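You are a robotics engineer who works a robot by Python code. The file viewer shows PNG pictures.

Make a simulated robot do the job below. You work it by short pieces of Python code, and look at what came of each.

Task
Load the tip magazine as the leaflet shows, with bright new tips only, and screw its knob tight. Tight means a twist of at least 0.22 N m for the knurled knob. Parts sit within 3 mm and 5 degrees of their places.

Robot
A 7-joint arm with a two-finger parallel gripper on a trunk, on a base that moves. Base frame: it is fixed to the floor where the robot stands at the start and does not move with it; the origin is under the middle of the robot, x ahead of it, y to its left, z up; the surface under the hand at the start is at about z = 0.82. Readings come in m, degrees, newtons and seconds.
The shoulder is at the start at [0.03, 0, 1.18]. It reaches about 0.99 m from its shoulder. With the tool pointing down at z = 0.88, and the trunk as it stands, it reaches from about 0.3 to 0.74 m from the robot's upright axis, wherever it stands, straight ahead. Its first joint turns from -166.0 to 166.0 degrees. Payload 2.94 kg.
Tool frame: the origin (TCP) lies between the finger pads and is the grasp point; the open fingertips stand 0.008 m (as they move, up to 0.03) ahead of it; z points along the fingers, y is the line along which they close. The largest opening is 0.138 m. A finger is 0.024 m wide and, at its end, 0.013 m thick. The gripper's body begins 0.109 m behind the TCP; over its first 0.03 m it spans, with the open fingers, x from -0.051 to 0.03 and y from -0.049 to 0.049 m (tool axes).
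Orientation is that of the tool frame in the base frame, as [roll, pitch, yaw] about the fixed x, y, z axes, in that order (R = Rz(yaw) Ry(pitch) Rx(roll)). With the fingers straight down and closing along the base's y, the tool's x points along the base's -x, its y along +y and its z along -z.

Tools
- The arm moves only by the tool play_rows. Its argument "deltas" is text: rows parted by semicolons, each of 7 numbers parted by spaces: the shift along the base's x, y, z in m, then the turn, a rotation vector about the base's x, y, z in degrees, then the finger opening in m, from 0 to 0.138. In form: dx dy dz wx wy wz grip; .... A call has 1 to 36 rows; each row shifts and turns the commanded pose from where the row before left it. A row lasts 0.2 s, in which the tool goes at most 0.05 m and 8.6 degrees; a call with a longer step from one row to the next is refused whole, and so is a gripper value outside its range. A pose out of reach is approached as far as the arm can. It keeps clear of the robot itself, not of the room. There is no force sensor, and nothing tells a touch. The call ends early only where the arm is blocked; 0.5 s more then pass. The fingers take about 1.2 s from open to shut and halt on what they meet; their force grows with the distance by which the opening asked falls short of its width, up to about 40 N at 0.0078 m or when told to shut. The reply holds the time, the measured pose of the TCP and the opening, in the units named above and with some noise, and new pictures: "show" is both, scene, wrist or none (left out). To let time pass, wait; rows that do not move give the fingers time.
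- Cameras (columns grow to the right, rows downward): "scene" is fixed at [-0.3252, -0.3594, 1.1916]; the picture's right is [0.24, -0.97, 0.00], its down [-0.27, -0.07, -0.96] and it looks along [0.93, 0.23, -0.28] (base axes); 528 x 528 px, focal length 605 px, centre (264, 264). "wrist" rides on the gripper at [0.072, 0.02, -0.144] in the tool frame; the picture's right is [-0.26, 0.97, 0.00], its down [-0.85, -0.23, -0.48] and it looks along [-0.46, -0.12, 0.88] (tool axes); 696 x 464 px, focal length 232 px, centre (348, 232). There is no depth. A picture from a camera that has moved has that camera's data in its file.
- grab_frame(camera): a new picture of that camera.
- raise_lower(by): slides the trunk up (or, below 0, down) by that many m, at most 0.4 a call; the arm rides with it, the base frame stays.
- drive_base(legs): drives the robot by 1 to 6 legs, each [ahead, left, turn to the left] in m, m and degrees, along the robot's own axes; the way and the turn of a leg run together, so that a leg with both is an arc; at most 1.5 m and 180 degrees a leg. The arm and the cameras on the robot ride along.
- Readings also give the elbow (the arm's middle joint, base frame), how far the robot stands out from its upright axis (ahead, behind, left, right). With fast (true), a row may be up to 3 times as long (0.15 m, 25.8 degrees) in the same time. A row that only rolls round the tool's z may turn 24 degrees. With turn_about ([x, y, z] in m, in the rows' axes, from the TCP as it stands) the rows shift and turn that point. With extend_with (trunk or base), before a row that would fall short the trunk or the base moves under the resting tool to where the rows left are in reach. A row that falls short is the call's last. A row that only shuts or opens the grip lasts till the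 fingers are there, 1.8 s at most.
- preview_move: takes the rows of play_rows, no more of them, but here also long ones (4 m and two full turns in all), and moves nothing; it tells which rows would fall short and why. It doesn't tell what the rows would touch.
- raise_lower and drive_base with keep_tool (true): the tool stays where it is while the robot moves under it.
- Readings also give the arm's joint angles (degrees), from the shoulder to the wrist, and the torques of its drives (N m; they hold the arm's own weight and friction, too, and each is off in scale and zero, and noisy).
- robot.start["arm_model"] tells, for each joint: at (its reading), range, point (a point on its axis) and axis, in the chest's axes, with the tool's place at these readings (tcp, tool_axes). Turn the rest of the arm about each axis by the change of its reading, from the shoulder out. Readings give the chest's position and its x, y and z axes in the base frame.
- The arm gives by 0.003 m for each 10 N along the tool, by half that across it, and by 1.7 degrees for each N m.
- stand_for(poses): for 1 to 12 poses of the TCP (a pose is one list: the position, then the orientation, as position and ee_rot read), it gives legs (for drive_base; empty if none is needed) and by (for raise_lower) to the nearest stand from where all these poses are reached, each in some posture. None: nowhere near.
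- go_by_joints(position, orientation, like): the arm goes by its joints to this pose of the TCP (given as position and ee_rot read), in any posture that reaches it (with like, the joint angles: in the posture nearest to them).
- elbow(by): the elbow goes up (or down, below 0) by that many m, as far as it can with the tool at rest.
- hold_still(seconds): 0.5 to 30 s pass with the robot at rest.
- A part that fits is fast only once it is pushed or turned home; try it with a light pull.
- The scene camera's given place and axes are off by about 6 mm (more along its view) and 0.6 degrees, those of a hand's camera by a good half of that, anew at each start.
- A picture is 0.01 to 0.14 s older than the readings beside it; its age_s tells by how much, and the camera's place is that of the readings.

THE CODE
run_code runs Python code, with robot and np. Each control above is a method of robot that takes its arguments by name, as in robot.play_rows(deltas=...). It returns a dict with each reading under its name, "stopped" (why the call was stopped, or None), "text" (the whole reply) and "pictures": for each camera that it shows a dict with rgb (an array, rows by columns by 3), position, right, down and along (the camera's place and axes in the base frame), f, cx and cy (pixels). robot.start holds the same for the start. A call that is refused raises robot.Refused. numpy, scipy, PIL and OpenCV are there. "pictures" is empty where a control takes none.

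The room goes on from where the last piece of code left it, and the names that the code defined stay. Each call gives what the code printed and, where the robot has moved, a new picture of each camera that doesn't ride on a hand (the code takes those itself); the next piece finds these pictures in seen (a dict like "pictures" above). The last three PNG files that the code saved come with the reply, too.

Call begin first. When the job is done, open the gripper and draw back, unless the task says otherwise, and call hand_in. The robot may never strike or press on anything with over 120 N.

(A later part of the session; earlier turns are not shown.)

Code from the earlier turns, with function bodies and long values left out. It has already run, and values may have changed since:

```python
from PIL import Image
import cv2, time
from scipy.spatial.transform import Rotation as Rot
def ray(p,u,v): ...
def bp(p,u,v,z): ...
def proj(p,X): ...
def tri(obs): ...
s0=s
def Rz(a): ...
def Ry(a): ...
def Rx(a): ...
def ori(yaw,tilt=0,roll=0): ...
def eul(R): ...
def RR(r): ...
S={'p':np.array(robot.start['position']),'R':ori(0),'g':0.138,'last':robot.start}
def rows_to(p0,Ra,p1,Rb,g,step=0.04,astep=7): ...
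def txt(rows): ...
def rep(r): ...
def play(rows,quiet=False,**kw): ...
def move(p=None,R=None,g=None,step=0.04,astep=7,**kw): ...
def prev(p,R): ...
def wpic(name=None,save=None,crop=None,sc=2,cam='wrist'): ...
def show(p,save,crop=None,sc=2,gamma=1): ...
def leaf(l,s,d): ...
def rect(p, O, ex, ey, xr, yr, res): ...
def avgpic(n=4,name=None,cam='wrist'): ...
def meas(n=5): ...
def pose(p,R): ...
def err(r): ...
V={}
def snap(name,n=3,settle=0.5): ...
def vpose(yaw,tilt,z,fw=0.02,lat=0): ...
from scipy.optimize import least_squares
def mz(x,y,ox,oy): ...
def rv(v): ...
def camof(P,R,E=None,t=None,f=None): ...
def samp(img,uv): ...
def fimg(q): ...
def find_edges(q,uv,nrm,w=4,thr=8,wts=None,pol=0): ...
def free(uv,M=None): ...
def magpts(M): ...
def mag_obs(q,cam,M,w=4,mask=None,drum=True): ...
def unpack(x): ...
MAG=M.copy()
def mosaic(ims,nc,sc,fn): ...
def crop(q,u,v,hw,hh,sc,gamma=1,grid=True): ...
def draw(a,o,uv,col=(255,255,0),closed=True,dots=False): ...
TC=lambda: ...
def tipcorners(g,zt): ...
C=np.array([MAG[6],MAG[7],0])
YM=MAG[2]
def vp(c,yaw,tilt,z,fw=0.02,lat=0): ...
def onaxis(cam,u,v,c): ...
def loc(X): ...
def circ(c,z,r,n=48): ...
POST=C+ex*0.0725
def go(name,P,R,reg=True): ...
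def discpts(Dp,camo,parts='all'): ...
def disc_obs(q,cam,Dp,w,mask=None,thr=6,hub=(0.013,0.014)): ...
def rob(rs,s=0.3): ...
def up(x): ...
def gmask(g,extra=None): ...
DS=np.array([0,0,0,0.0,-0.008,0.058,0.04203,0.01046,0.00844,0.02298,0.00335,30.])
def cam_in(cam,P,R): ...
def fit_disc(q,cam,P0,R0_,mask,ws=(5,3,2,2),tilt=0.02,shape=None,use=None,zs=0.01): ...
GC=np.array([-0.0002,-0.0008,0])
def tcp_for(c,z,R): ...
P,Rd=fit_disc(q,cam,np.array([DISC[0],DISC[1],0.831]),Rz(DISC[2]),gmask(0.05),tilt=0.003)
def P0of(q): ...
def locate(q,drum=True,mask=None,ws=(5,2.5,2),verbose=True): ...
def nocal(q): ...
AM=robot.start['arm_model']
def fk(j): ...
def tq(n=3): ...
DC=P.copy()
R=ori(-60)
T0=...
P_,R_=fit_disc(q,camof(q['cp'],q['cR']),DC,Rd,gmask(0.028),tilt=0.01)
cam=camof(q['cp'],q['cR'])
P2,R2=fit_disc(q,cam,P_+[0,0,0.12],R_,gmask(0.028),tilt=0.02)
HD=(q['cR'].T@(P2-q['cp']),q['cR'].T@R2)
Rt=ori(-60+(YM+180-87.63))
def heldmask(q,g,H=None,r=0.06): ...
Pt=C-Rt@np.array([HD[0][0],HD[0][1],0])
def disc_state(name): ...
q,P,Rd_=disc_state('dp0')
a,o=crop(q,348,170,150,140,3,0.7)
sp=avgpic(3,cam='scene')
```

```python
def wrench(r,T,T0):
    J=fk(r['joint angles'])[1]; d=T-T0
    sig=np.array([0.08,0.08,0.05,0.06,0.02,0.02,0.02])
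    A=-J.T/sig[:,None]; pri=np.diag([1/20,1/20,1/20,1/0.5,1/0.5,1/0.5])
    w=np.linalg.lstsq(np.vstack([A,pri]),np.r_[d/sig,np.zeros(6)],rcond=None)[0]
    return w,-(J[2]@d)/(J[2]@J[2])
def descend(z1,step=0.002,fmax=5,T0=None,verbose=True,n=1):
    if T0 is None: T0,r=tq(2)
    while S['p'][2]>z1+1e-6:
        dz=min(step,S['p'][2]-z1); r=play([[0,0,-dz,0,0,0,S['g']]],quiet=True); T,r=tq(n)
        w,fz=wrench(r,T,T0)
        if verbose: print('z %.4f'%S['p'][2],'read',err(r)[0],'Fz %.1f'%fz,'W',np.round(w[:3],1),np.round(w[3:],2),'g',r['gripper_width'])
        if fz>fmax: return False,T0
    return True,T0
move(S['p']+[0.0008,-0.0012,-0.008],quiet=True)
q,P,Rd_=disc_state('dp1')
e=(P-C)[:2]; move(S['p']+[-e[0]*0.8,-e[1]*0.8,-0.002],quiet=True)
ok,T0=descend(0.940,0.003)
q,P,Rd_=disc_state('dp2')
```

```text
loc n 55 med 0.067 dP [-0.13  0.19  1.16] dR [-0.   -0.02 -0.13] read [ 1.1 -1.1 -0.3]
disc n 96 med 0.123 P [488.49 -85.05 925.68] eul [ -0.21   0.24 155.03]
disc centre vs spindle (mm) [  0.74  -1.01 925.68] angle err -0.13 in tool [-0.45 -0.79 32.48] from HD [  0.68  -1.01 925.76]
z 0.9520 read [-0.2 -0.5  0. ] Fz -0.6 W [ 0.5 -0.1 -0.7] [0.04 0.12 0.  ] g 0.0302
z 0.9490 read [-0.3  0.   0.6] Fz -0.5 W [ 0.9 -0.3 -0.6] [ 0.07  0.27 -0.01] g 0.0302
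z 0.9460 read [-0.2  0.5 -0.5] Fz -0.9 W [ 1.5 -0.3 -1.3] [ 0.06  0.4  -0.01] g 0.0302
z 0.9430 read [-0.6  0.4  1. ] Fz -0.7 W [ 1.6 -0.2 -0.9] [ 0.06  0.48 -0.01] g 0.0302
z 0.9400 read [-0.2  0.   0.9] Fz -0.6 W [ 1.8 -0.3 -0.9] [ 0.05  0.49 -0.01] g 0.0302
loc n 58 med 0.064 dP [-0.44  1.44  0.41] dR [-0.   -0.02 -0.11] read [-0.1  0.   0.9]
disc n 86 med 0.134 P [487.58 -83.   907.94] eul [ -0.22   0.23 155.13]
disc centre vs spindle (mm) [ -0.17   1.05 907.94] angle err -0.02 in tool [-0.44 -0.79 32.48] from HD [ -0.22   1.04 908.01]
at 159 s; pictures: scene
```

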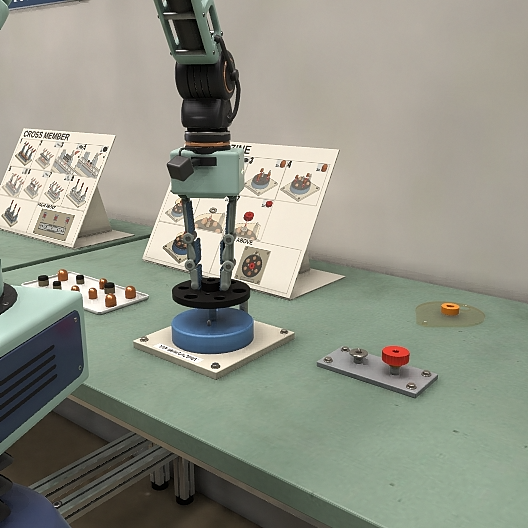

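```python
move(S['p']+[0.0001,-0.0007,0],quiet=True)
q,P,Rd_=disc_state('dp3')
ok,T0=descend(0.928,0.0015)
q,P,Rd_=disc_state('dp4')
```

```text
loc n 58 med 0.072 dP [-0.27  1.11  0.97] dR [ 0.01 -0.02 -0.13] read [-0.5  1.2  0.9]
disc n 87 med 0.124 P [487.84 -84.03 908.53] eul [ -0.28   0.17 155.1 ]
disc centre vs spindle (mm) [  0.1    0.01 908.53] angle err -0.06 in tool [-0.43 -0.79 32.43] from HD [  0.05   0.02 908.56]
z 0.9385 read [-0.4  0.6  1. ] Fz 0.5 W [-0.5  0.4  0.8] [-0.08 -0.06 -0.01] g 0.0302
z 0.9370 read [-0.4  1.1  0.5] Fz -0.1 W [ 0.3 -0.2  0.1] [-0.05  0.23  0.  ] g 0.0302
z 0.9355 read [-1.   0.1  1. ] Fz -0.3 W [ 0.4 -0.1 -0. ] [ 0.01  0.24 -0.  ] g 0.0302
z 0.9340 read [-0.3  0.   1.3] Fz -0.5 W [ 0.7 -0.3 -0.3] [0.11 0.32 0.  ] g 0.0302
z 0.9325 read [-0.3  0.2 -0. ] Fz -0.4 W [ 1.2 -0.1 -0.3] [-0.01  0.47 -0.02] g 0.0302
z 0.9310 read [-0.4 -0.2  0.1] Fz -0.1 W [ 0.6 -1.1  0.2] [-0.04  0.4   0.01] g 0.0302
z 0.9295 read [-0.8  0.3 -0.1] Fz -0.1 W [ 0.6 -0.3 -0.1] [-0.07  0.24 -0.01] g 0.0302
z 0.9280 read [-1.1 -0.4 -0.3] Fz -0.3 W [ 1.9 -0.3 -0.6] [ 0.01  0.56 -0.02] g 0.0302
loc n 59 med 0.069 dP [-0.58  1.38 -0.3 ] dR [-0.01 -0.03 -0.12] read [-1.1 -0.5 -0.2]
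disc n 85 med 0.132 P [487.55 -83.78 895.25] eul [ -0.24   0.18 155.1 ]
disc centre vs spindle (mm) [ -0.19   0.26 895.25] angle err -0.06 in tool [-0.45 -0.81 32.45] from HD [ -0.25   0.28 895.3 ]
at 170 s; pictures: scene
```

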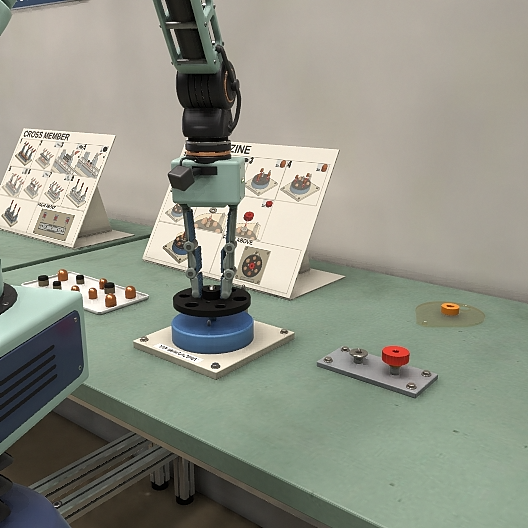

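```python
ok,T0=descend(0.910,0.004)
if ok: ok,T0=descend(0.894,0.0015,fmax=4,T0=T0)
q,P,Rd_=disc_state('dp5')
a,o=crop(q,348,190,100,90,4,0.6); Image.fromarray(a).save('a.png')
sp=avgpic(3,cam='scene'); show(sp,'b.png',(150,250,290,370),6)
```

```text
z 0.9240 read [-0.2  0.  -0.7] Fz 0.4 W [-1.5  0.2  1. ] [-0.03 -0.31  0.01] g 0.0302
z 0.9200 read [-1.1  0.1  0.8] Fz -0.6 W [ 0.7 -0.1 -0.5] [ 0.03  0.29 -0.  ] g 0.0302
z 0.9160 read [-1.9  0.9 -0.3] Fz -0.9 W [ 2.1 -0.2 -1.3] [ 0.06  0.57 -0.  ] g 0.0302
z 0.9120 read [-0.4 -0.2 -0.3] Fz -1.0 W [ 1.2  1.  -0.7] [ 0.12  0.47 -0.  ] g 0.0302
z 0.9100 read [-1.3  0.5  1.2] Fz -0.6 W [ 1.3  0.2 -0.5] [0.19 0.45 0.01] g 0.0302
z 0.9085 read [ 0.   0.7 -0.3] Fz -0.8 W [ 2.   0.1 -1.1] [0.13 0.57 0.01] g 0.0302
z 0.9070 read [-1.2  1.5 -0. ] Fz -0.0 W [ 2.  -0.8 -0.7] [0.06 0.48 0.02] g 0.0302
z 0.9055 read [-0.4  0.   0.6] Fz -0.5 W [ 2.1 -0.4 -0.8] [0.12 0.64 0.02] g 0.0302
z 0.9040 read [-0.9  1.3 -1.1] Fz -0.6 W [ 2.3 -0.4 -1.1] [ 0.15  0.64 -0.  ] g 0.0302
z 0.9025 read [-0.4  0.5 -0.4] Fz -0.6 W [ 2.4  0.  -2. ] [0.06 0.33 0.  ] g 0.0302
z 0.9010 read [-1.5  0.  -0. ] Fz 2.6 W [ 3.1 -1.8  0.5] [-0.07  0.48  0.01] g 0.0302
z 0.8995 read [-1.6 -0.1  1.5] Fz 6.8 W [ 2.3 -0.5  3.2] [-0.21 -0.49 -0.  ] g 0.0302
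loc n 67 med 0.064 dP [-1.1   1.12  1.44] dR [ 0.    0.   -0.08] read [-1.6 -0.1  1.5]
disc n 91 med 0.105 P [486.99 -83.98 868.57] eul [  0.02   0.11 155.13]
disc centre vs spindle (mm) [ -0.76   0.06 868.57] angle err -0.02 in tool [-0.43 -0.76 32.36] from HD [ -0.79   0.03 868.54]
at 184 s; pictures: scene, a.png, b.png
```

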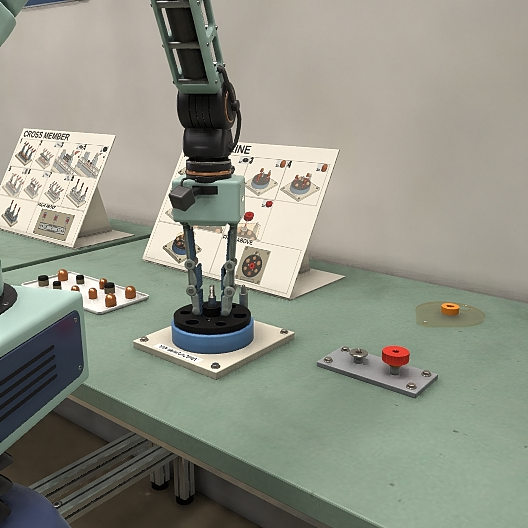

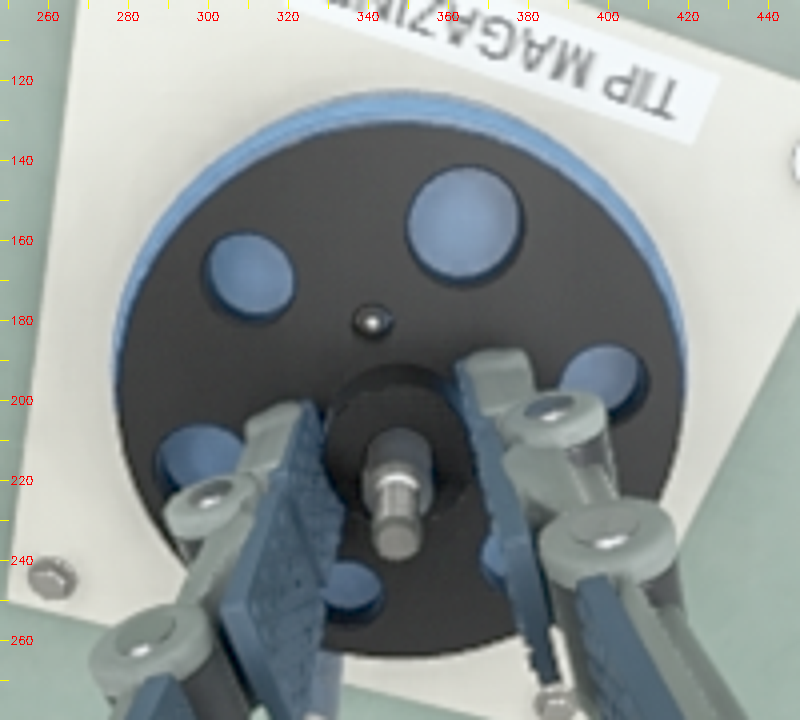

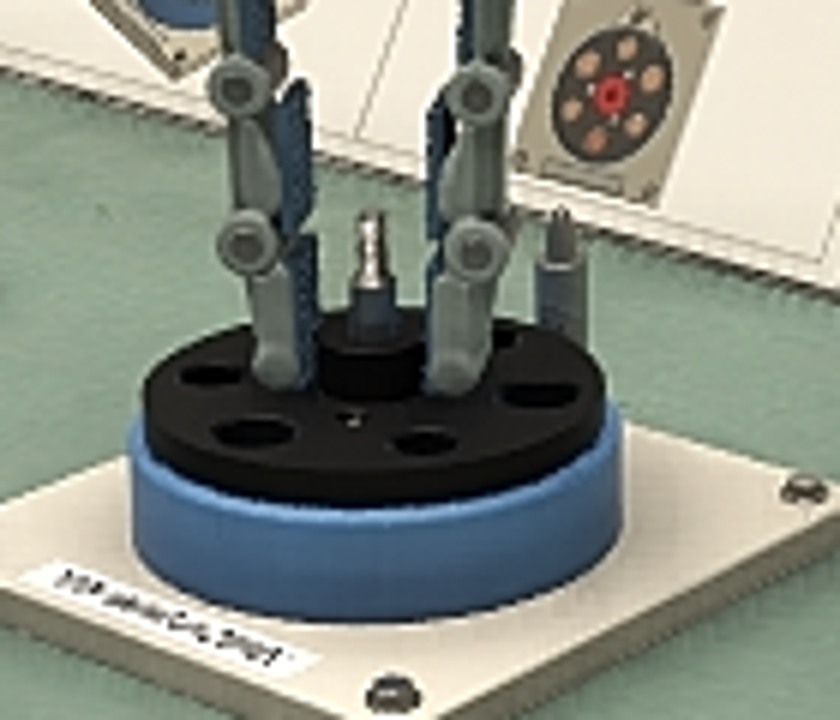

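```python
move(S['p']+[0.0005,0,0.001],quiet=True)
play([[0,0,0,0,0,0,0.046]],quiet=True)
move(S['p']+[0,0,0.06],step=0.015)
play([[0,0,0,0,0,0,0.138]],quiet=True)
move(*vp(C,-25,0,0.965,0.04))
q=snap('ds0'); cam=locate(q,drum=False)
P,Rd_=fit_disc(q,cam,np.array([C[0],C[1],0.8686]),Rz(YM+180),gmask(0.138),tilt=0.02,ws=(3,2,2)); print((P-C)*1000)
a,o=crop(q,345,150,100,90,4,0.6); draw(a,o,proj(cam_in(cam,P,Rd_),discpts(DS,None)[0]),dots=True); Image.fromarray(a).save('a.png')
TR=np.array([0.635,0.22,0])
move(*vp(TR,-10,0,0.98,0.03))
q=snap('t0'); nocal(q); print(q['j']); show(q,'b.png',(100,0,600,330),2.6)
```

```text
t 185.9 pos [0.4864, -0.0837, 0.9625] rot [-179.9, 0.1, -172.5] g 0.0463 stop None
t 188.4 pos [0.5221, -0.1016, 0.9657] rot [-180.0, -0.3, 155.2] g 0.1377 stop None
loc n 95 med 0.091 dP [-1.49  0.84  0.52] dR [0.09 0.15 0.18] read [-2.  -0.9  0.8]
disc n 205 med 0.101 P [487.24 -84.11 869.55] eul [ -0.47  -0.22 155.15]
[ -0.5139  -0.0705 869.5472]
t 191.2 pos [0.6625, 0.2168, 0.9801] rot [-179.9, -0.3, 170.0] g 0.1377 stop None
[-15.3, 59.7, 8.4, 49.6, -7.6, 71.4, 32.1]
at 192 s; pictures: scene, a.png, b.png
```

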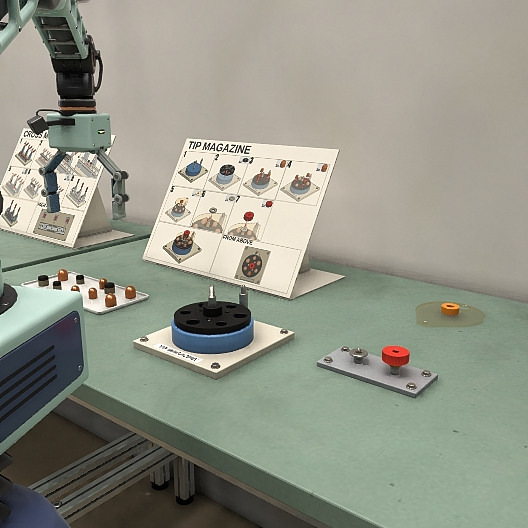

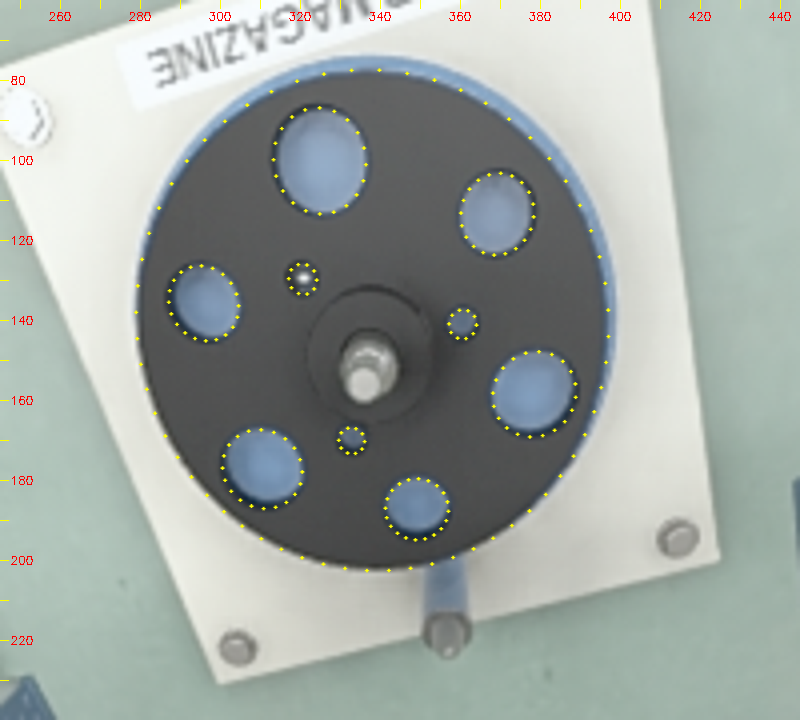

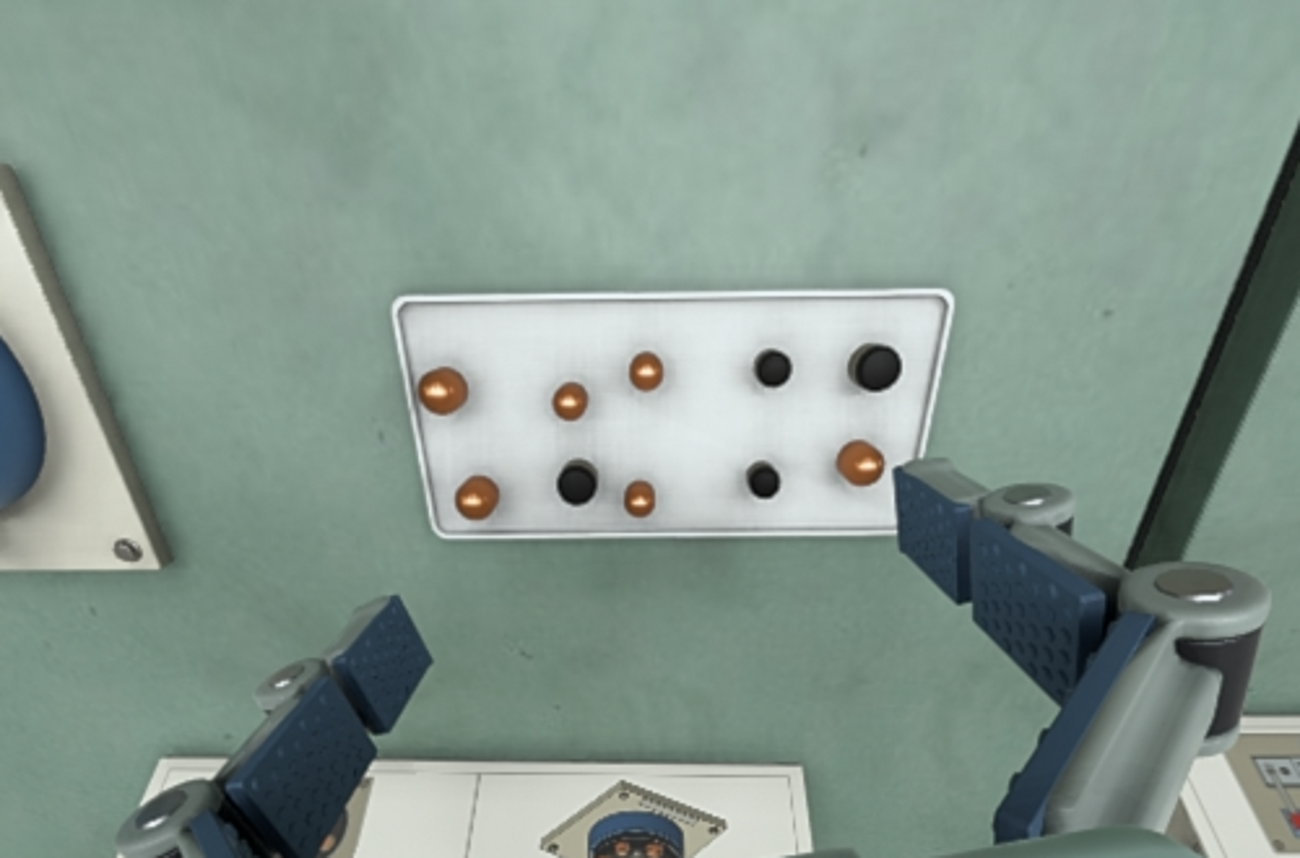

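```python
DISCM=(np.array([C[0]-0.0005,C[1]-0.0001,0.8688]),Rz(155.15))
q=V['t0']
TIP0={'L1':(443,391),'L2':(477,498),'L3':(860,463),'S1':(570,401),'S2':(646,371),'S3':(640,499),'b1':(577,482),'b2':(773,369),'b3':(763,481),'b4':(875,368)}
TIPS={k:bp(q['cam'],100+u/2.6,v/2.6,0.835) for k,(u,v) in TIP0.items()}
for k,v in TIPS.items(): print(k,v,loc(v),np.linalg.norm(v[:2]))
TRc=np.mean(list(TIPS.values()),0); TRc[2]=0
q=go('t1',*vp(TRc,-20,45,0.92,0.04)); show(q,'a.png',(48,0,648,300),2.4)
q=go('t2',*vp(TRc,40,20,0.93,0.06)); show(q,'b.png',(100,0,600,330),2.6)
```

```text
L1 [0.5992 0.1422 0.835 ] [  6.1 252.1 835. ] 0.6158380798771869
L2 [0.6492 0.1284 0.835 ] [ 57.28 260.57 835.  ] 0.6617757915875992
L3 [0.7137 0.3062 0.835 ] [ 41.09 449.09 835.  ] 0.7766348804772085
S1 [0.6281 0.1929 0.835 ] [ 11.   310.27 835.  ] 0.6570459712457677
S2 [0.6313 0.2303 0.835 ] [ -1.78 345.59 835.  ] 0.6720289106173454
S3 [0.6845 0.2019 0.835 ] [ 58.42 342.11 835.  ] 0.7136451549538042
b1 [0.6634 0.1775 0.835 ] [ 49.47 311.13 835.  ] 0.6866998164717771
b2 [0.6551 0.2825 0.835 ] [ -2.15 402.98 835.  ] 0.7134414103675266
b3 [0.7021 0.2606 0.835 ] [ 49.67 402.81 835.  ] 0.7488747421786526
b4 [0.6744 0.3243 0.835 ] [ -2.19 448.93 835.  ] 0.7482882207404196
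t1 (array([-0.5, -1.8,  0.9]), array([-0.17,  0.17, -0.01])) [-53.5, 60.9, -36.5, 86.6, -27.8, 14.9, 86.3] None
t2 (array([-1.2,  1. , -1.2]), array([-0.14, -0.12, -0.27])) [-1.8, 62.3, 33.8, 64.3, -32.0, 42.6, -4.7] None
at 197 s; pictures: scene, a.png, b.png
```

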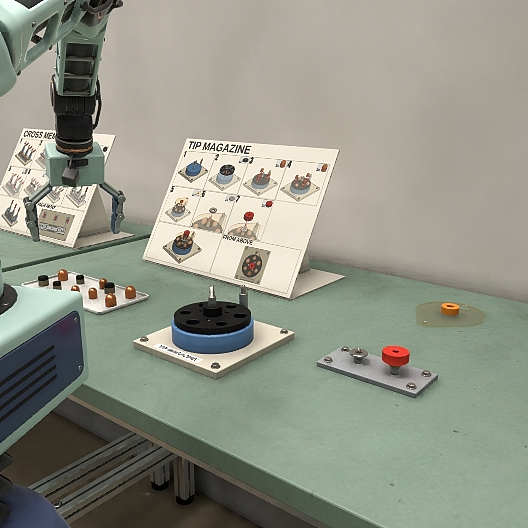

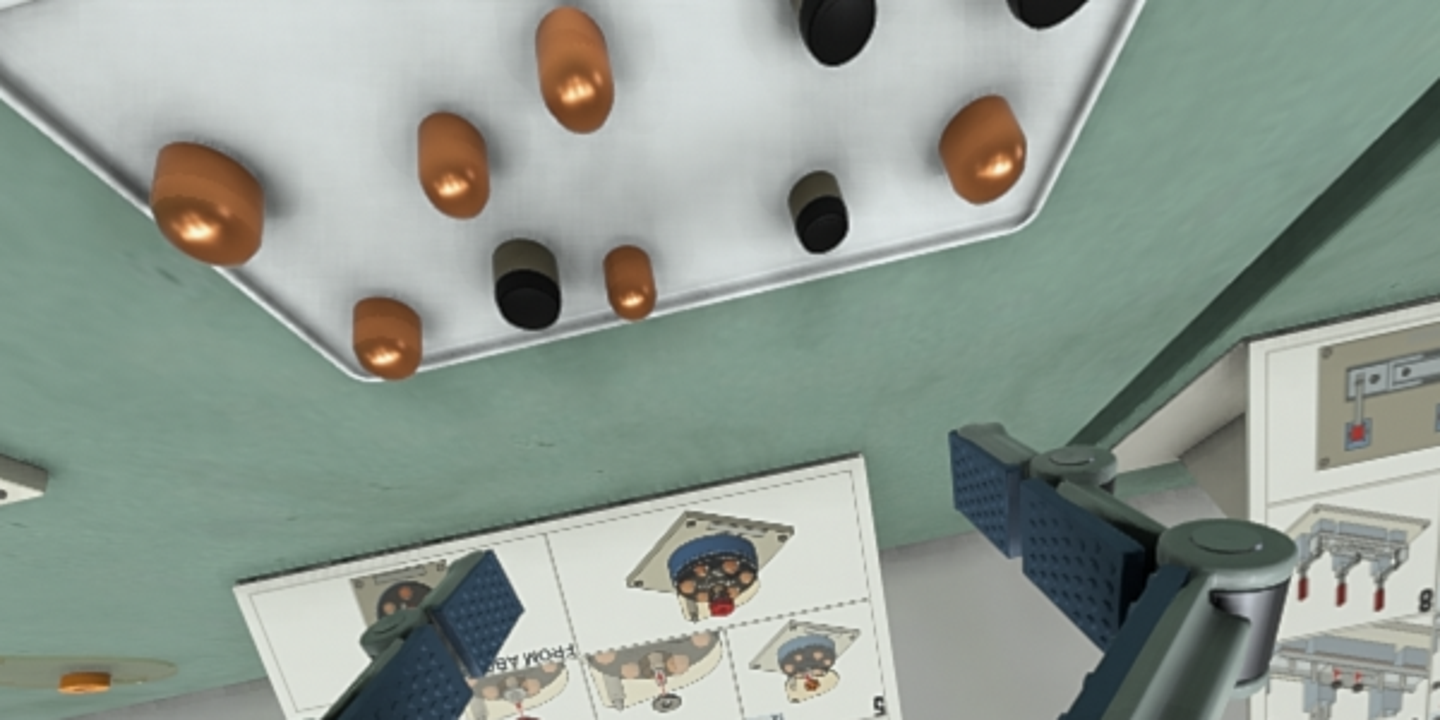

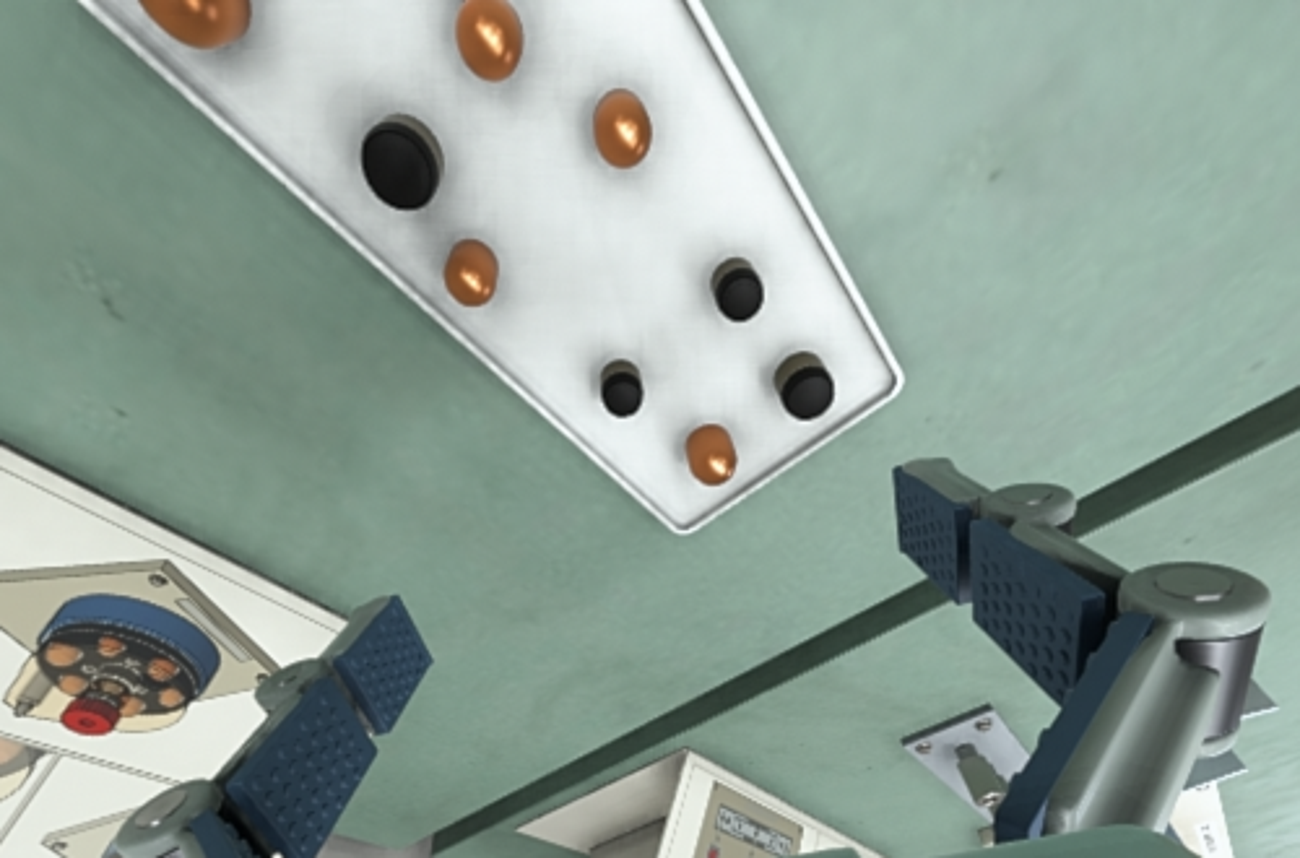

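```python
def tipcloud(r,h1,h2):
    a=np.linspace(0,2*np.pi,48,endpoint=False); P=[np.stack([r*np.cos(a),r*np.sin(a),0*a],1)]
    for b in np.linspace(0,np.pi/2*0.97,9): P.append(np.stack([r*np.cos(b)*np.cos(a),r*np.cos(b)*np.sin(a),0*a+h1+h2*np.sin(b)],1))
    return np.vstack(P)
def hull_obs(q,uv,w,wts=(1,0,-1),thr=6,mask=None,n=48,pol=-1):
    h=cv2.convexHull(uv.astype(np.float32))[:,0].astype(float); h2=np.vstack([h,h[:1]]); L=np.r_[0,np.cumsum(np.linalg.norm(np.diff(h2,axis=0),axis=1))]
    s=np.linspace(0,L[-1],n,endpoint=False); k=np.searchsorted(L,s,side='right')-1
    pts=np.stack([np.interp(s,L,h2[:,0]),np.interp(s,L,h2[:,1])],1); t=h2[k+1]-h2[k]; t/=np.linalg.norm(t,axis=1)[:,None]+1e-12
    nr=np.stack([t[:,1],-t[:,0]],1); nr*=np.sign(((pts-h.mean(0))*nr).sum(1))[:,None]
    e,ok=find_edges(q,pts,nr,w,thr,wts=wts,pol=pol)
    if mask is not None: ok&=free(pts,mask)
    return e[ok],nr[ok]
def hull_res(uv,e,nr): return (uv@nr.T).max(0)-(e*nr).sum(1)
tn=['L1','L2','L3','S1','S2','S3']; ns=['t0','t1','t2']
x0=np.r_[np.concatenate([TIPS[k][:2] for k in tn]),0.822,0.01,0.014,0.009,0.008,0.014,0.008,np.zeros(18)]
def up(x):
    cl={k:tipcloud(*(x[13:16] if k[0]=='L' else x[16:19]))+[x[2*i],x[2*i+1],x[12]] for i,k in enumerate(tn)}
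    return cl,[camof(V[n]['P']+x[19+6*i:22+6*i],rv(x[22+6*i:25+6*i])@V[n]['R']) for i,n in enumerate(ns)]
x=x0.copy()
for w in (6,4,2.5,2):
    cl,cams=up(x); obs={(i,k):hull_obs(V[n],proj(cams[i],cl[k]),w) for i,n in enumerate(ns) for k in tn}
    def res(x,only=False):
        cl,cams=up(x); rs=np.concatenate([hull_res(proj(cams[i],cl[k]),*o) for (i,k),o in obs.items() if len(o[0])])
        if only: return rs
        pv=x[19:].reshape(-1,6)
        return np.concatenate([rob(rs,0.3 if w<4 else 1),(pv[:,:3]/0.0008).ravel(),(pv[:,3:]/0.002).ravel()])
    x=least_squares(res,x,x_scale=1e-3,diff_step=None,max_nfev=30).x; print(len(res(x,True)),np.median(np.abs(res(x,True))))
print(x[:12].reshape(-1,2),x[12:19]*1000,x[19:].reshape(-1,6)*1000)
cl,cams=up(x)
for i,k in enumerate(tn): TIPS[k]=np.array([x[2*i],x[2*i+1],x[12]])
TS={'L':x[13:16].copy(),'S':x[16:19].copy()}
a,o=crop(V['t1'],230,90,130,90,5)
for k in tn: draw(a,o,cv2.convexHull(proj(cams[1],cl[k]).astype(np.float32))[:,0])
Image.fromarray(a).save('a.png')
for t_ in (0,5,10,15): print(t_); prev(TIPS['L3']+[0,0,0.04],ori(23,t_))
```

```text
773 0.2898875859140162
776 0.2856071301408196
775 0.22663399671959183
776 0.22606915182953458
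[[0.5986 0.1415]
 [0.6494 0.1278]
 [0.7149 0.3078]
 [0.6282 0.193 ]
 [0.6313 0.2309]
 [0.6849 0.2018]] [822.9102   9.3929  11.3926  10.8686   7.4333  12.0738   8.3567] [[-0.3913  0.5498  0.6017  2.2762  4.0632  0.1918]
 [ 0.8577 -0.7954 -0.2894 -1.0839 -1.7933  1.2787]
 [-0.457   0.2505 -0.3129 -0.7952 -0.4025 -1.9239]]
0
would fall short: row 3, 4 (row 3: the arm is stretched; short by 0.005 m and 2.0 degrees; no clear posture reaches the last pose from here; it does with the base 0.1 m ahead and 0.0 to the left; it does with the tool turned by [28.0, -11.0, 0.0] degrees about the base axes; with extend_with the robot looks for a place from which the rows are in reach)
5
would fall short: row 3 (row 3: the arm is stretched; short by 0.012 m and 3.0 degrees; no clear posture reaches the last pose from here; it does with the base 0.1 m ahead and 0.0 to the left; it does with the tool turned by [6.0, -14.0, 0.0] degrees about the base axes; with extend_with the robot looks for a place from which the rows are in reach)
10
every row is in reach
15
every row is in reach
at 197 s; pictures: scene, a.png
```

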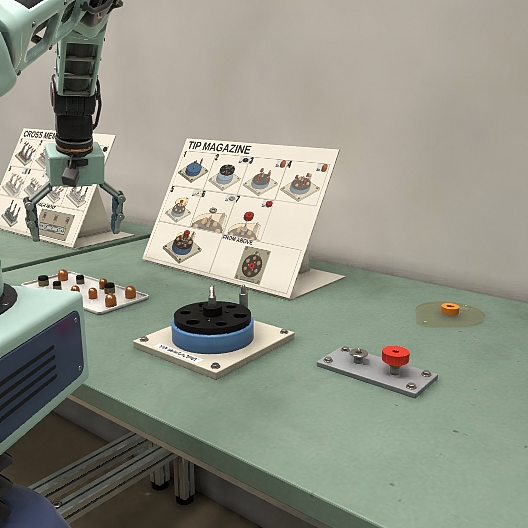

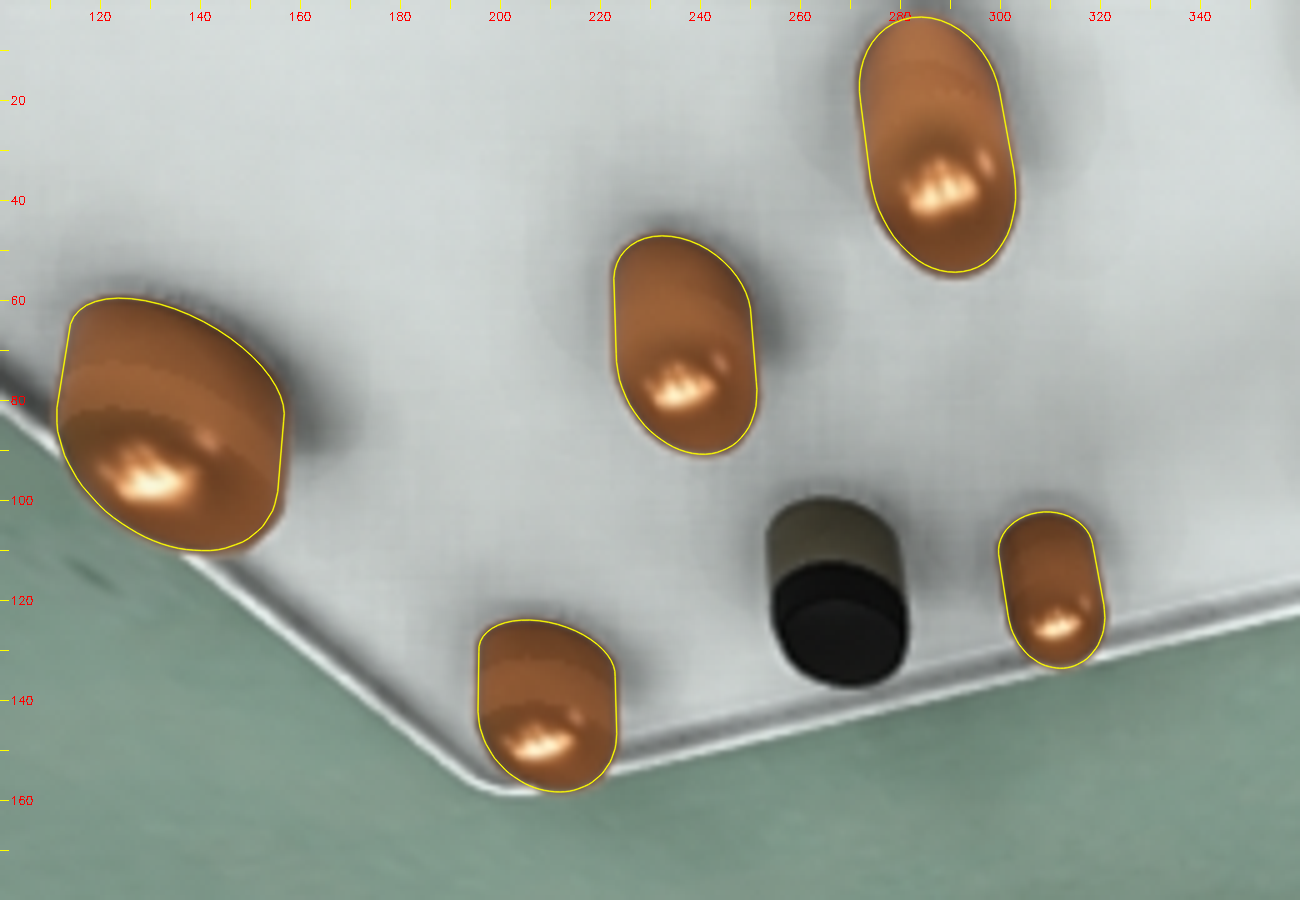

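```python
for w in (2.5,2):
    cl,cams=up(x); obs={(i,k):hull_obs(V[n],proj(cams[i],cl[k]),w,wts=(0,0.3,0.7),pol=1) for i,n in enumerate(ns) for k in tn}
    x=least_squares(res,x,x_scale=1e-3,max_nfev=30).x; print(len(res(x,True)),np.median(np.abs(res(x,True))))
print(x[:12].reshape(-1,2),x[12:19]*1000,x[19:].reshape(-1,6)*1000)
cl,cams=up(x)
for n,c in zip(ns,cams): V[n]['cam']=c
for i,k in enumerate(tn): TIPS[k]=np.array([x[2*i],x[2*i+1],x[12]])
TS={'L':x[13:16].copy(),'S':x[16:19].copy()}
# tray rim corner
print(tri([(V['t0']['cam'],100+926/2.6,530/2.6),(V['t2']['cam'],100+682/2.6,531/2.6)]))
print(tri([(V['t0']['cam'],100+951/2.6,293/2.6),(V['t2']['cam'],100+901/2.6,380/2.6)]))
print(tri([(V['t0']['cam'],100+437/2.6,535/2.6),(V['t1']['cam'],48+362/2.4,378/2.4)]))
RAD={k:(0.0105 if k in('L1','L2','L3','b1','b4') else 0.0085) for k in TIPS}
def clear(k,yaw,others):
    r=RAD[k]; best=1
    for o in others:
        if o==k: continue
        d=Rz(-yaw)@(TIPS[o]-TIPS[k]); dx=max(abs(d[0])-0.012,0); dy=max(abs(d[1])-(r+0.004+0.014),0)
        best=min(best,np.hypot(dx,dy)-RAD[o])
    return best*1000
left=list(TIPS)
for k in ['L1','L2','L3','S1','S2','S3']:
    print(k,[(y,round(clear(k,y,left))) for y in range(-85,96,15)]); left.remove(k)
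```

```text
774 0.0992170671956103
769 0.10285422158739266
[[0.5987 0.141 ]
 [0.6497 0.1271]
 [0.7155 0.3081]
 [0.6284 0.1926]
 [0.6317 0.2307]
 [0.6855 0.2015]] [822.1644   9.8332  12.2638   9.9158   7.9038  11.8244   8.4308] [[-0.3329  0.4687  0.2825  1.7178  2.4797  0.1491]
 [ 0.5537 -0.4407 -0.1613 -2.0908 -1.8898  0.937 ]
 [-0.2205 -0.0336 -0.1207 -0.7177 -0.5283 -1.0189]]
(array([0.7939, 0.3437, 0.7779]), [array([-0.1,  0.3]), array([ 0.3, -0.2])])
(array([0.6614, 0.3696, 0.8172]), [array([-0.1, -0.4]), array([-0.3,  0.4])])
(array([0.659 , 0.0935, 0.8231]), [array([0.1, 0. ]), array([-0.1, -0. ])])
L1 [(-85, 11), (-70, 13), (-55, 19), (-40, 22), (-25, 22), (-10, 20), (5, 22), (20, 21), (35, 14), (50, 11), (65, 13), (80, 14), (95, 11)]
L2 [(-85, 27), (-70, 20), (-55, 14), (-40, 11), (-25, 12), (-10, 13), (5, 11), (20, 13), (35, 18), (50, 25), (65, 29), (80, 30), (95, 27)]
L3 [(-85, 3), (-70, 7), (-55, 13), (-40, 10), (-25, 12), (-10, 12), (5, 10), (20, 11), (35, 4), (50, 3), (65, 5), (80, 4), (95, 3)]
S1 [(-85, -1), (-70, 4), (-55, 9), (-40, 3), (-25, 1), (-10, 3), (5, 3), (20, 1), (35, -1), (50, -1), (65, 1), (80, 0), (95, -1)]
S2 [(-85, 24), (-70, 23), (-55, 20), (-40, 20), (-25, 22), (-10, 20), (5, 20), (20, 23), (35, 24), (50, 23), (65, 23), (80, 24), (95, 24)]
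S3 [(-85, -1), (-70, -7), (-55, -5), (-40, -4), (-25, -6), (-10, -5), (5, 2), (20, 7), (35, 9), (50, 10), (65, 9), (80, 5), (95, -1)]
at 197 s; pictures: none, as the robot has not moved
```

```python
ims=[]
for n,uv in (('t0',(268,205)),('t1',(200,152)),('t0',(465,114)),('t2',(445,146))):
    a,o=crop(V[n],*uv,32,24,10); ims.append(a)
a,o=crop(s0,115,298,32,24,10); ims.append(a)
a,o=crop(V['ms1'],345,172,32,24,10); ims.append(a)
mosaic(ims,2,1,'a.png')
```

```text
at 197 s; pictures: a.png
```

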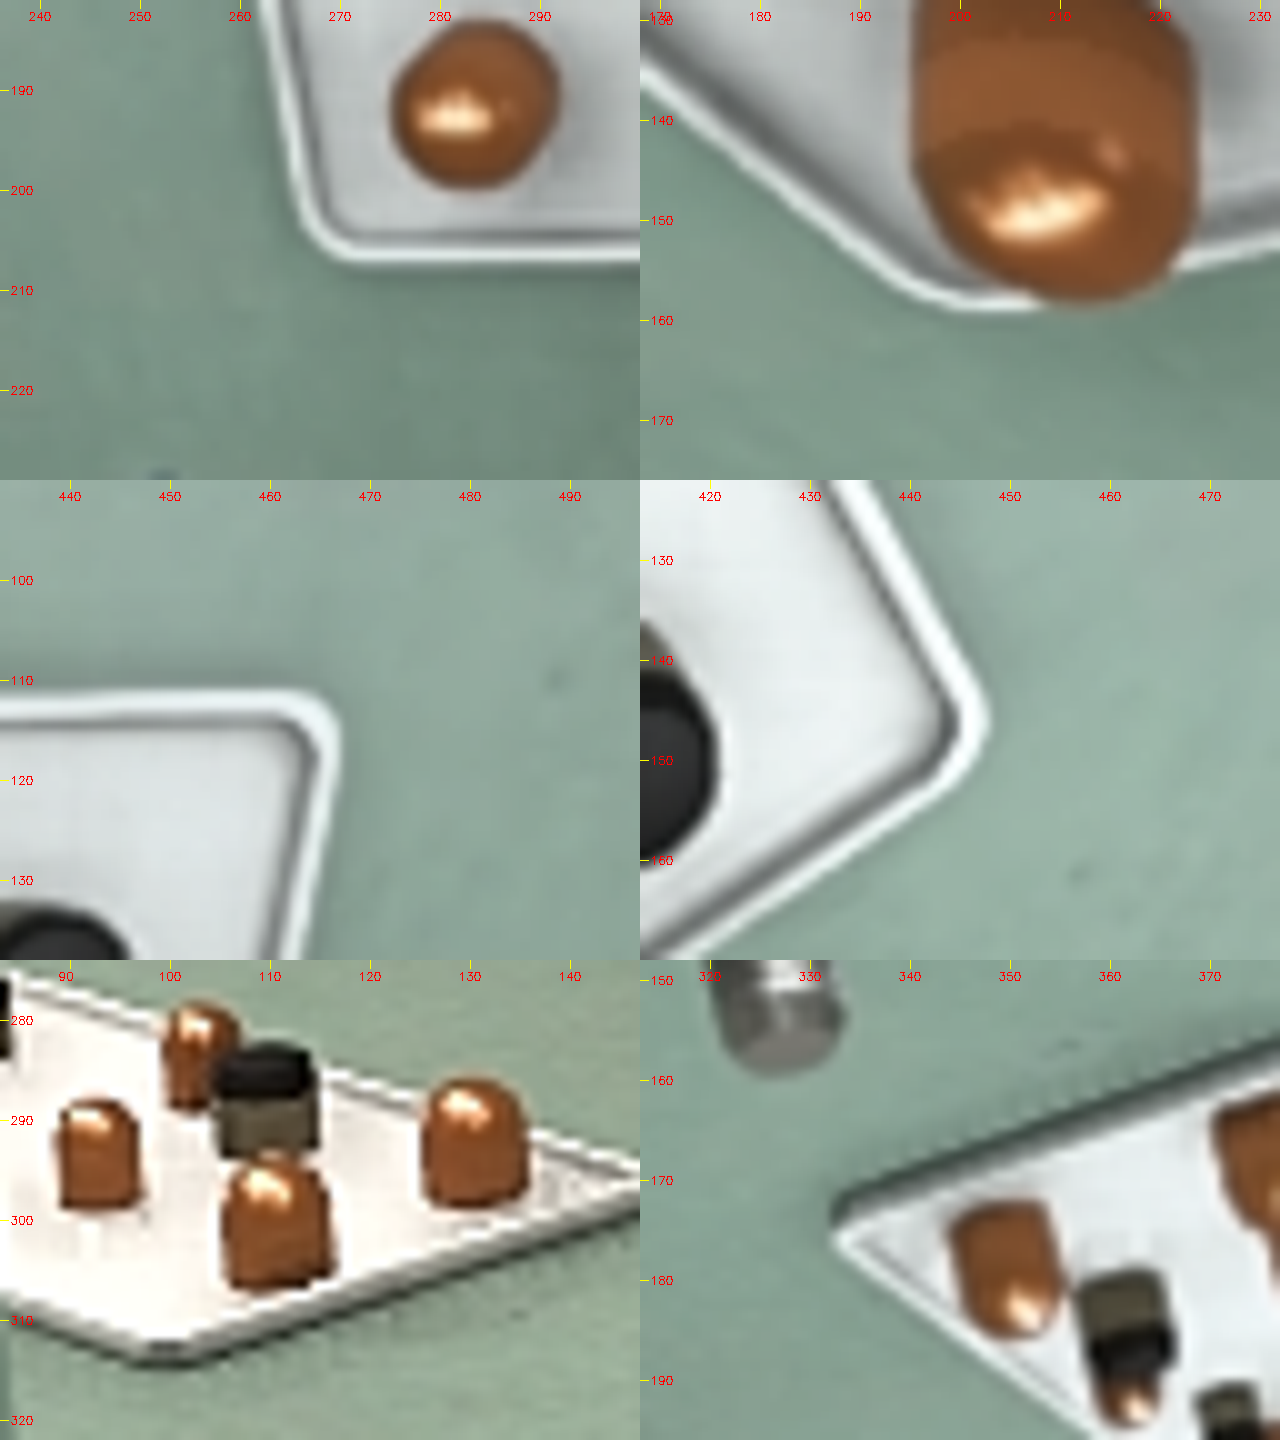

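```python
def ftip(g): return 0.031-(g-0.044)**2/4/(2*0.061)
def fit_tip(q,cam,kind,P0,mask,R=np.eye(3),zs=0.0003,ws=(5,2.5,2),wts=(0,0.3,0.7),pol=1,thr=5):
    cl=tipcloud(*TS[kind])@R.T; x=np.zeros(3)
    for w in ws:
        e,nr=hull_obs(q,proj(cam,cl+P0+x),w,wts=wts,pol=pol,mask=mask,n=80,thr=thr)
        f=lambda x: np.r_[rob(hull_res(proj(cam,cl+P0+x),e,nr),0.3 if w<4 else 1),x[:2]/0.005,x[2]/zs]
        x=least_squares(f,x,x_scale=1e-3).x
    rs=hull_res(proj(cam,cl+P0+x),e,nr)
    return P0+x,len(e),np.median(np.abs(rs)),(proj(cam,cl+P0+x),e)
def tipshow(q,dbg,hw=40,hh=40,sc=7):
    uv,e=dbg; a,o=crop(q,*uv.mean(0),hw,hh,sc,0.8); draw(a,o,cv2.convexHull(uv.astype(np.float32))[:,0]); draw(a,o,e,(0,255,255),dots=True); return a
def tcp_grasp(base,R,g,h=0.006,xoff=0.0):
    # the point of the fingertips' end edge at tool x = xoff goes to h above the base of the tip
    return np.array(base)+[0,0,h]-R@(GC+[xoff,0,ftip(g)])
HT={}
def pick(k,yaw,tilt=0,xoff=0.0,h=0.006):
    kind=k[0]; d=0.020 if kind=='L' else 0.016; g=d+0.009; R=ori(yaw,tilt); B=TIPS[k].copy(); ims=[]
    Pg=tcp_grasp(B,R,d,h,xoff)
    up_=np.array([0,0,1.]) if tilt==0 else -R[:,2]
    move(Pg+up_*0.085,R,g=g,quiet=True); r=move(Pg+up_*0.026,R,step=0.02,quiet=True)
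    if r['stopped']: return
    q=snap(k+'a'); cam=camof([q['cp'][0],q['cp'][1],P0of(q)[2]],q['cR']); B1,n,med,dbg=fit_tip(q,cam,kind,B,gmask(g)); print('above',np.round((B1-B)*1000,2),n,round(med,2),'read',err(S['last'])[0]); ims.append(tipshow(q,dbg))
    assert n>25 and np.linalg.norm(B1-B)<0.005
    B2=B+0.6*(B1-B); B2[2]=B[2]; Pg=tcp_grasp(B2,R,d,h,xoff)
    move(Pg+up_*0.006,R,step=0.01,quiet=True); T0,r=tq(1)
    for dz in (0.003,0):
        move(Pg+up_*dz,R,quiet=True); T,r=tq(1); fz=wrench(r,T,T0)[1]; print('down',dz,'Fz %.1f'%fz,err(r)[0])
        if fz>3: print('contact!'); move(Pg+up_*0.006,R,quiet=True); return
    q=snap(k+'b'); cam=camof([q['cp'][0],q['cp'][1],P0of(q)[2]],q['cR']); B1,n,med,dbg=fit_tip(q,cam,kind,B2,gmask(g)); print('at',np.round((B1-B2)*1000,2),n,round(med,2)); ims.append(tipshow(q,dbg))
    play([[0,0,0,0,0,0,d+0.003]],quiet=True); r=play([[0,0,0,0,0,0,d-0.005]],quiet=True); q=snap(k+'c'); print('width',q['g'],'read',err(S['last'])[0])
    zc=P0of(q)[2]
    move(S['p']+up_*0.012,step=0.004,quiet=True); move(S['p']+up_*0.05,step=0.02,quiet=True)
    q=snap(k+'d'); P0=np.array([B1[0],B1[1],B[2]])+q['cp']-Pg+[0,0,Pg[2]-zc]
    B3,n,med,dbg=fit_tip(q,camof(q['cp'],q['cR']),kind,P0,gmask(d-0.003)); ims.append(tipshow(q,dbg))
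    HT[k]=R.T@(B3-q['cp']); print('in tool',np.round(HT[k]*1000,2),n,round(med,2),'width',q['g'])
    mosaic(ims,3,1,'a.png')
move([0.62,0.17,0.97],ori(10,0))
pick('L1',-25)
```

```text
t 198.4 pos [0.6202, 0.1693, 0.9717] rot [179.8, 0.4, -170.2] g 0.1374 stop None
above [ 1.2  -1.09 -0.44] 80 0.14 read [-1.9  2.3  0.6]
down 0.003 Fz 0.2 [-1.6  0.4  1. ]
down 0 Fz -0.0 [-0.8 -0.4  0. ]
at [-0.32  1.26 -0.42] 70 0.17
width 0.0195 read [-0.8 -0.4  0. ]
in tool [ 0.61 -1.05 35.89] 16 0.11 width 0.0195
at 210 s; pictures: scene, a.png
```

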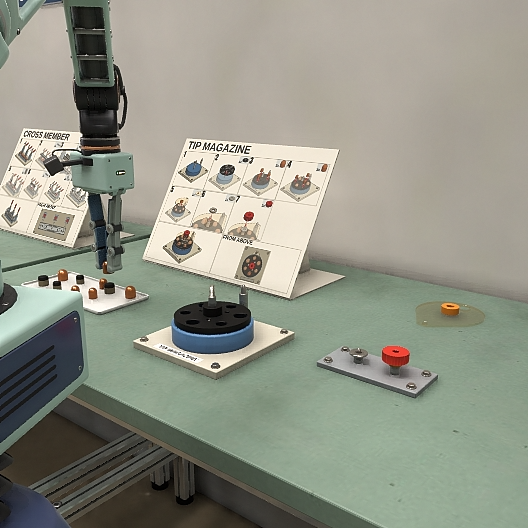

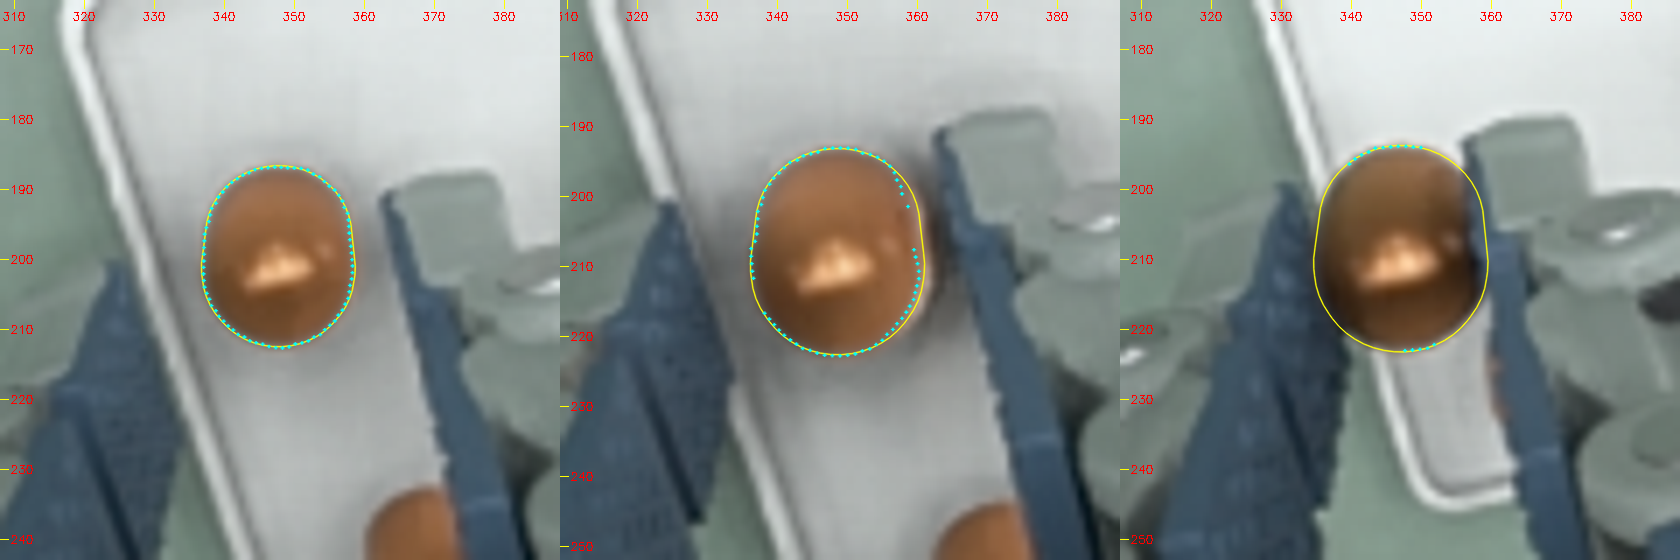

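```python
SEATED=[]
def pocket(i,P=None,R=None):
    P=DISCM[0] if P is None else P; R=DISCM[1] if R is None else R
    return P+R@(Rz(60*i)[:,0]*DS[6])
def place_state(k,i,name,g=None):
    q=snap(name); nocal(q); kind=k[0]; cl=tipcloud(*TS[kind]); Rr=q['R']
    extra=[proj(q['cam'],cl+q['P']+Rr@HT[k])]+[proj(q['cam'],tipcloud(*TS['L' if j%2==0 else 'S'])*1.05+pocket(j)-[0,0,0.009]) for j in SEATED]
    extra.append(proj(q['cam'],np.vstack([circ(C,0.88,0.005),circ(C,0.914,0.004)]))); extra.append(proj(q['cam'],np.vstack([circ(POST,0.84,0.006),circ(POST,0.896,0.005)])))
    m=gmask(q['g'],extra); cam=locate(q,drum=False,mask=m,verbose=False)
    P,Rd=fit_disc(q,cam,DISCM[0],DISCM[1],m,tilt=0.002,ws=(3,2,2),zs=0.001)
    tipb=q['P']+q['R']@HT[k]; e=tipb-pocket(i,P,Rd); print('  tip-pocket (mm)',np.round(e*1000,2),'dP',np.round((q['P']-q['cp'])*1000,2),'read',err(S['last'])[0])
    a,o=crop(q,348,195,75,65,4,0.6); draw(a,o,proj(cam_in(cam,P,Rd),discpts(DS,None)[0]),dots=True); draw(a,o,proj(cam,circ(tipb,tipb[2],TS[kind][0])),(0,255,255))
    return e,a
def over(k,i,yaw,tilt=0):
    R=ori(yaw,tilt); Pk=pocket(i)-R@HT[k]
    move([S['p'][0],S['p'][1],0.975],quiet=True)
    move([Pk[0],Pk[1],0.975],R,quiet=True,step=0.035)
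    move(Pk+[0,0,0.02],quiet=True,step=0.02); move(Pk+[0,0,0.006],quiet=True,step=0.007)
over('L1',0,-24.85)
e,a=place_state('L1',0,'p0'); 
move(S['p']-[e[0],e[1],e[2]-0.003],quiet=True)
e,b=place_state('L1',0,'p1'); mosaic([a,b],2,1,'a.png')
```

```text
disc n 12 med 0.048 P [488.63 -84.41 869.38] eul [  0.01   0.01 155.15]
  tip-pocket (mm) [-1.82  1.64  4.56] dP [-0.43  1.35 -0.88] read [-2.5  0.3 -0.9]
disc n 17 med 0.058 P [488.17 -84.56 869.04] eul [  0.01   0.02 155.15]
  tip-pocket (mm) [ 0.51 -0.03  4.24] dP [-0.37  1.17  0.02] read [-2.   0.5  0.5]
at 216 s; pictures: scene, a.png
```

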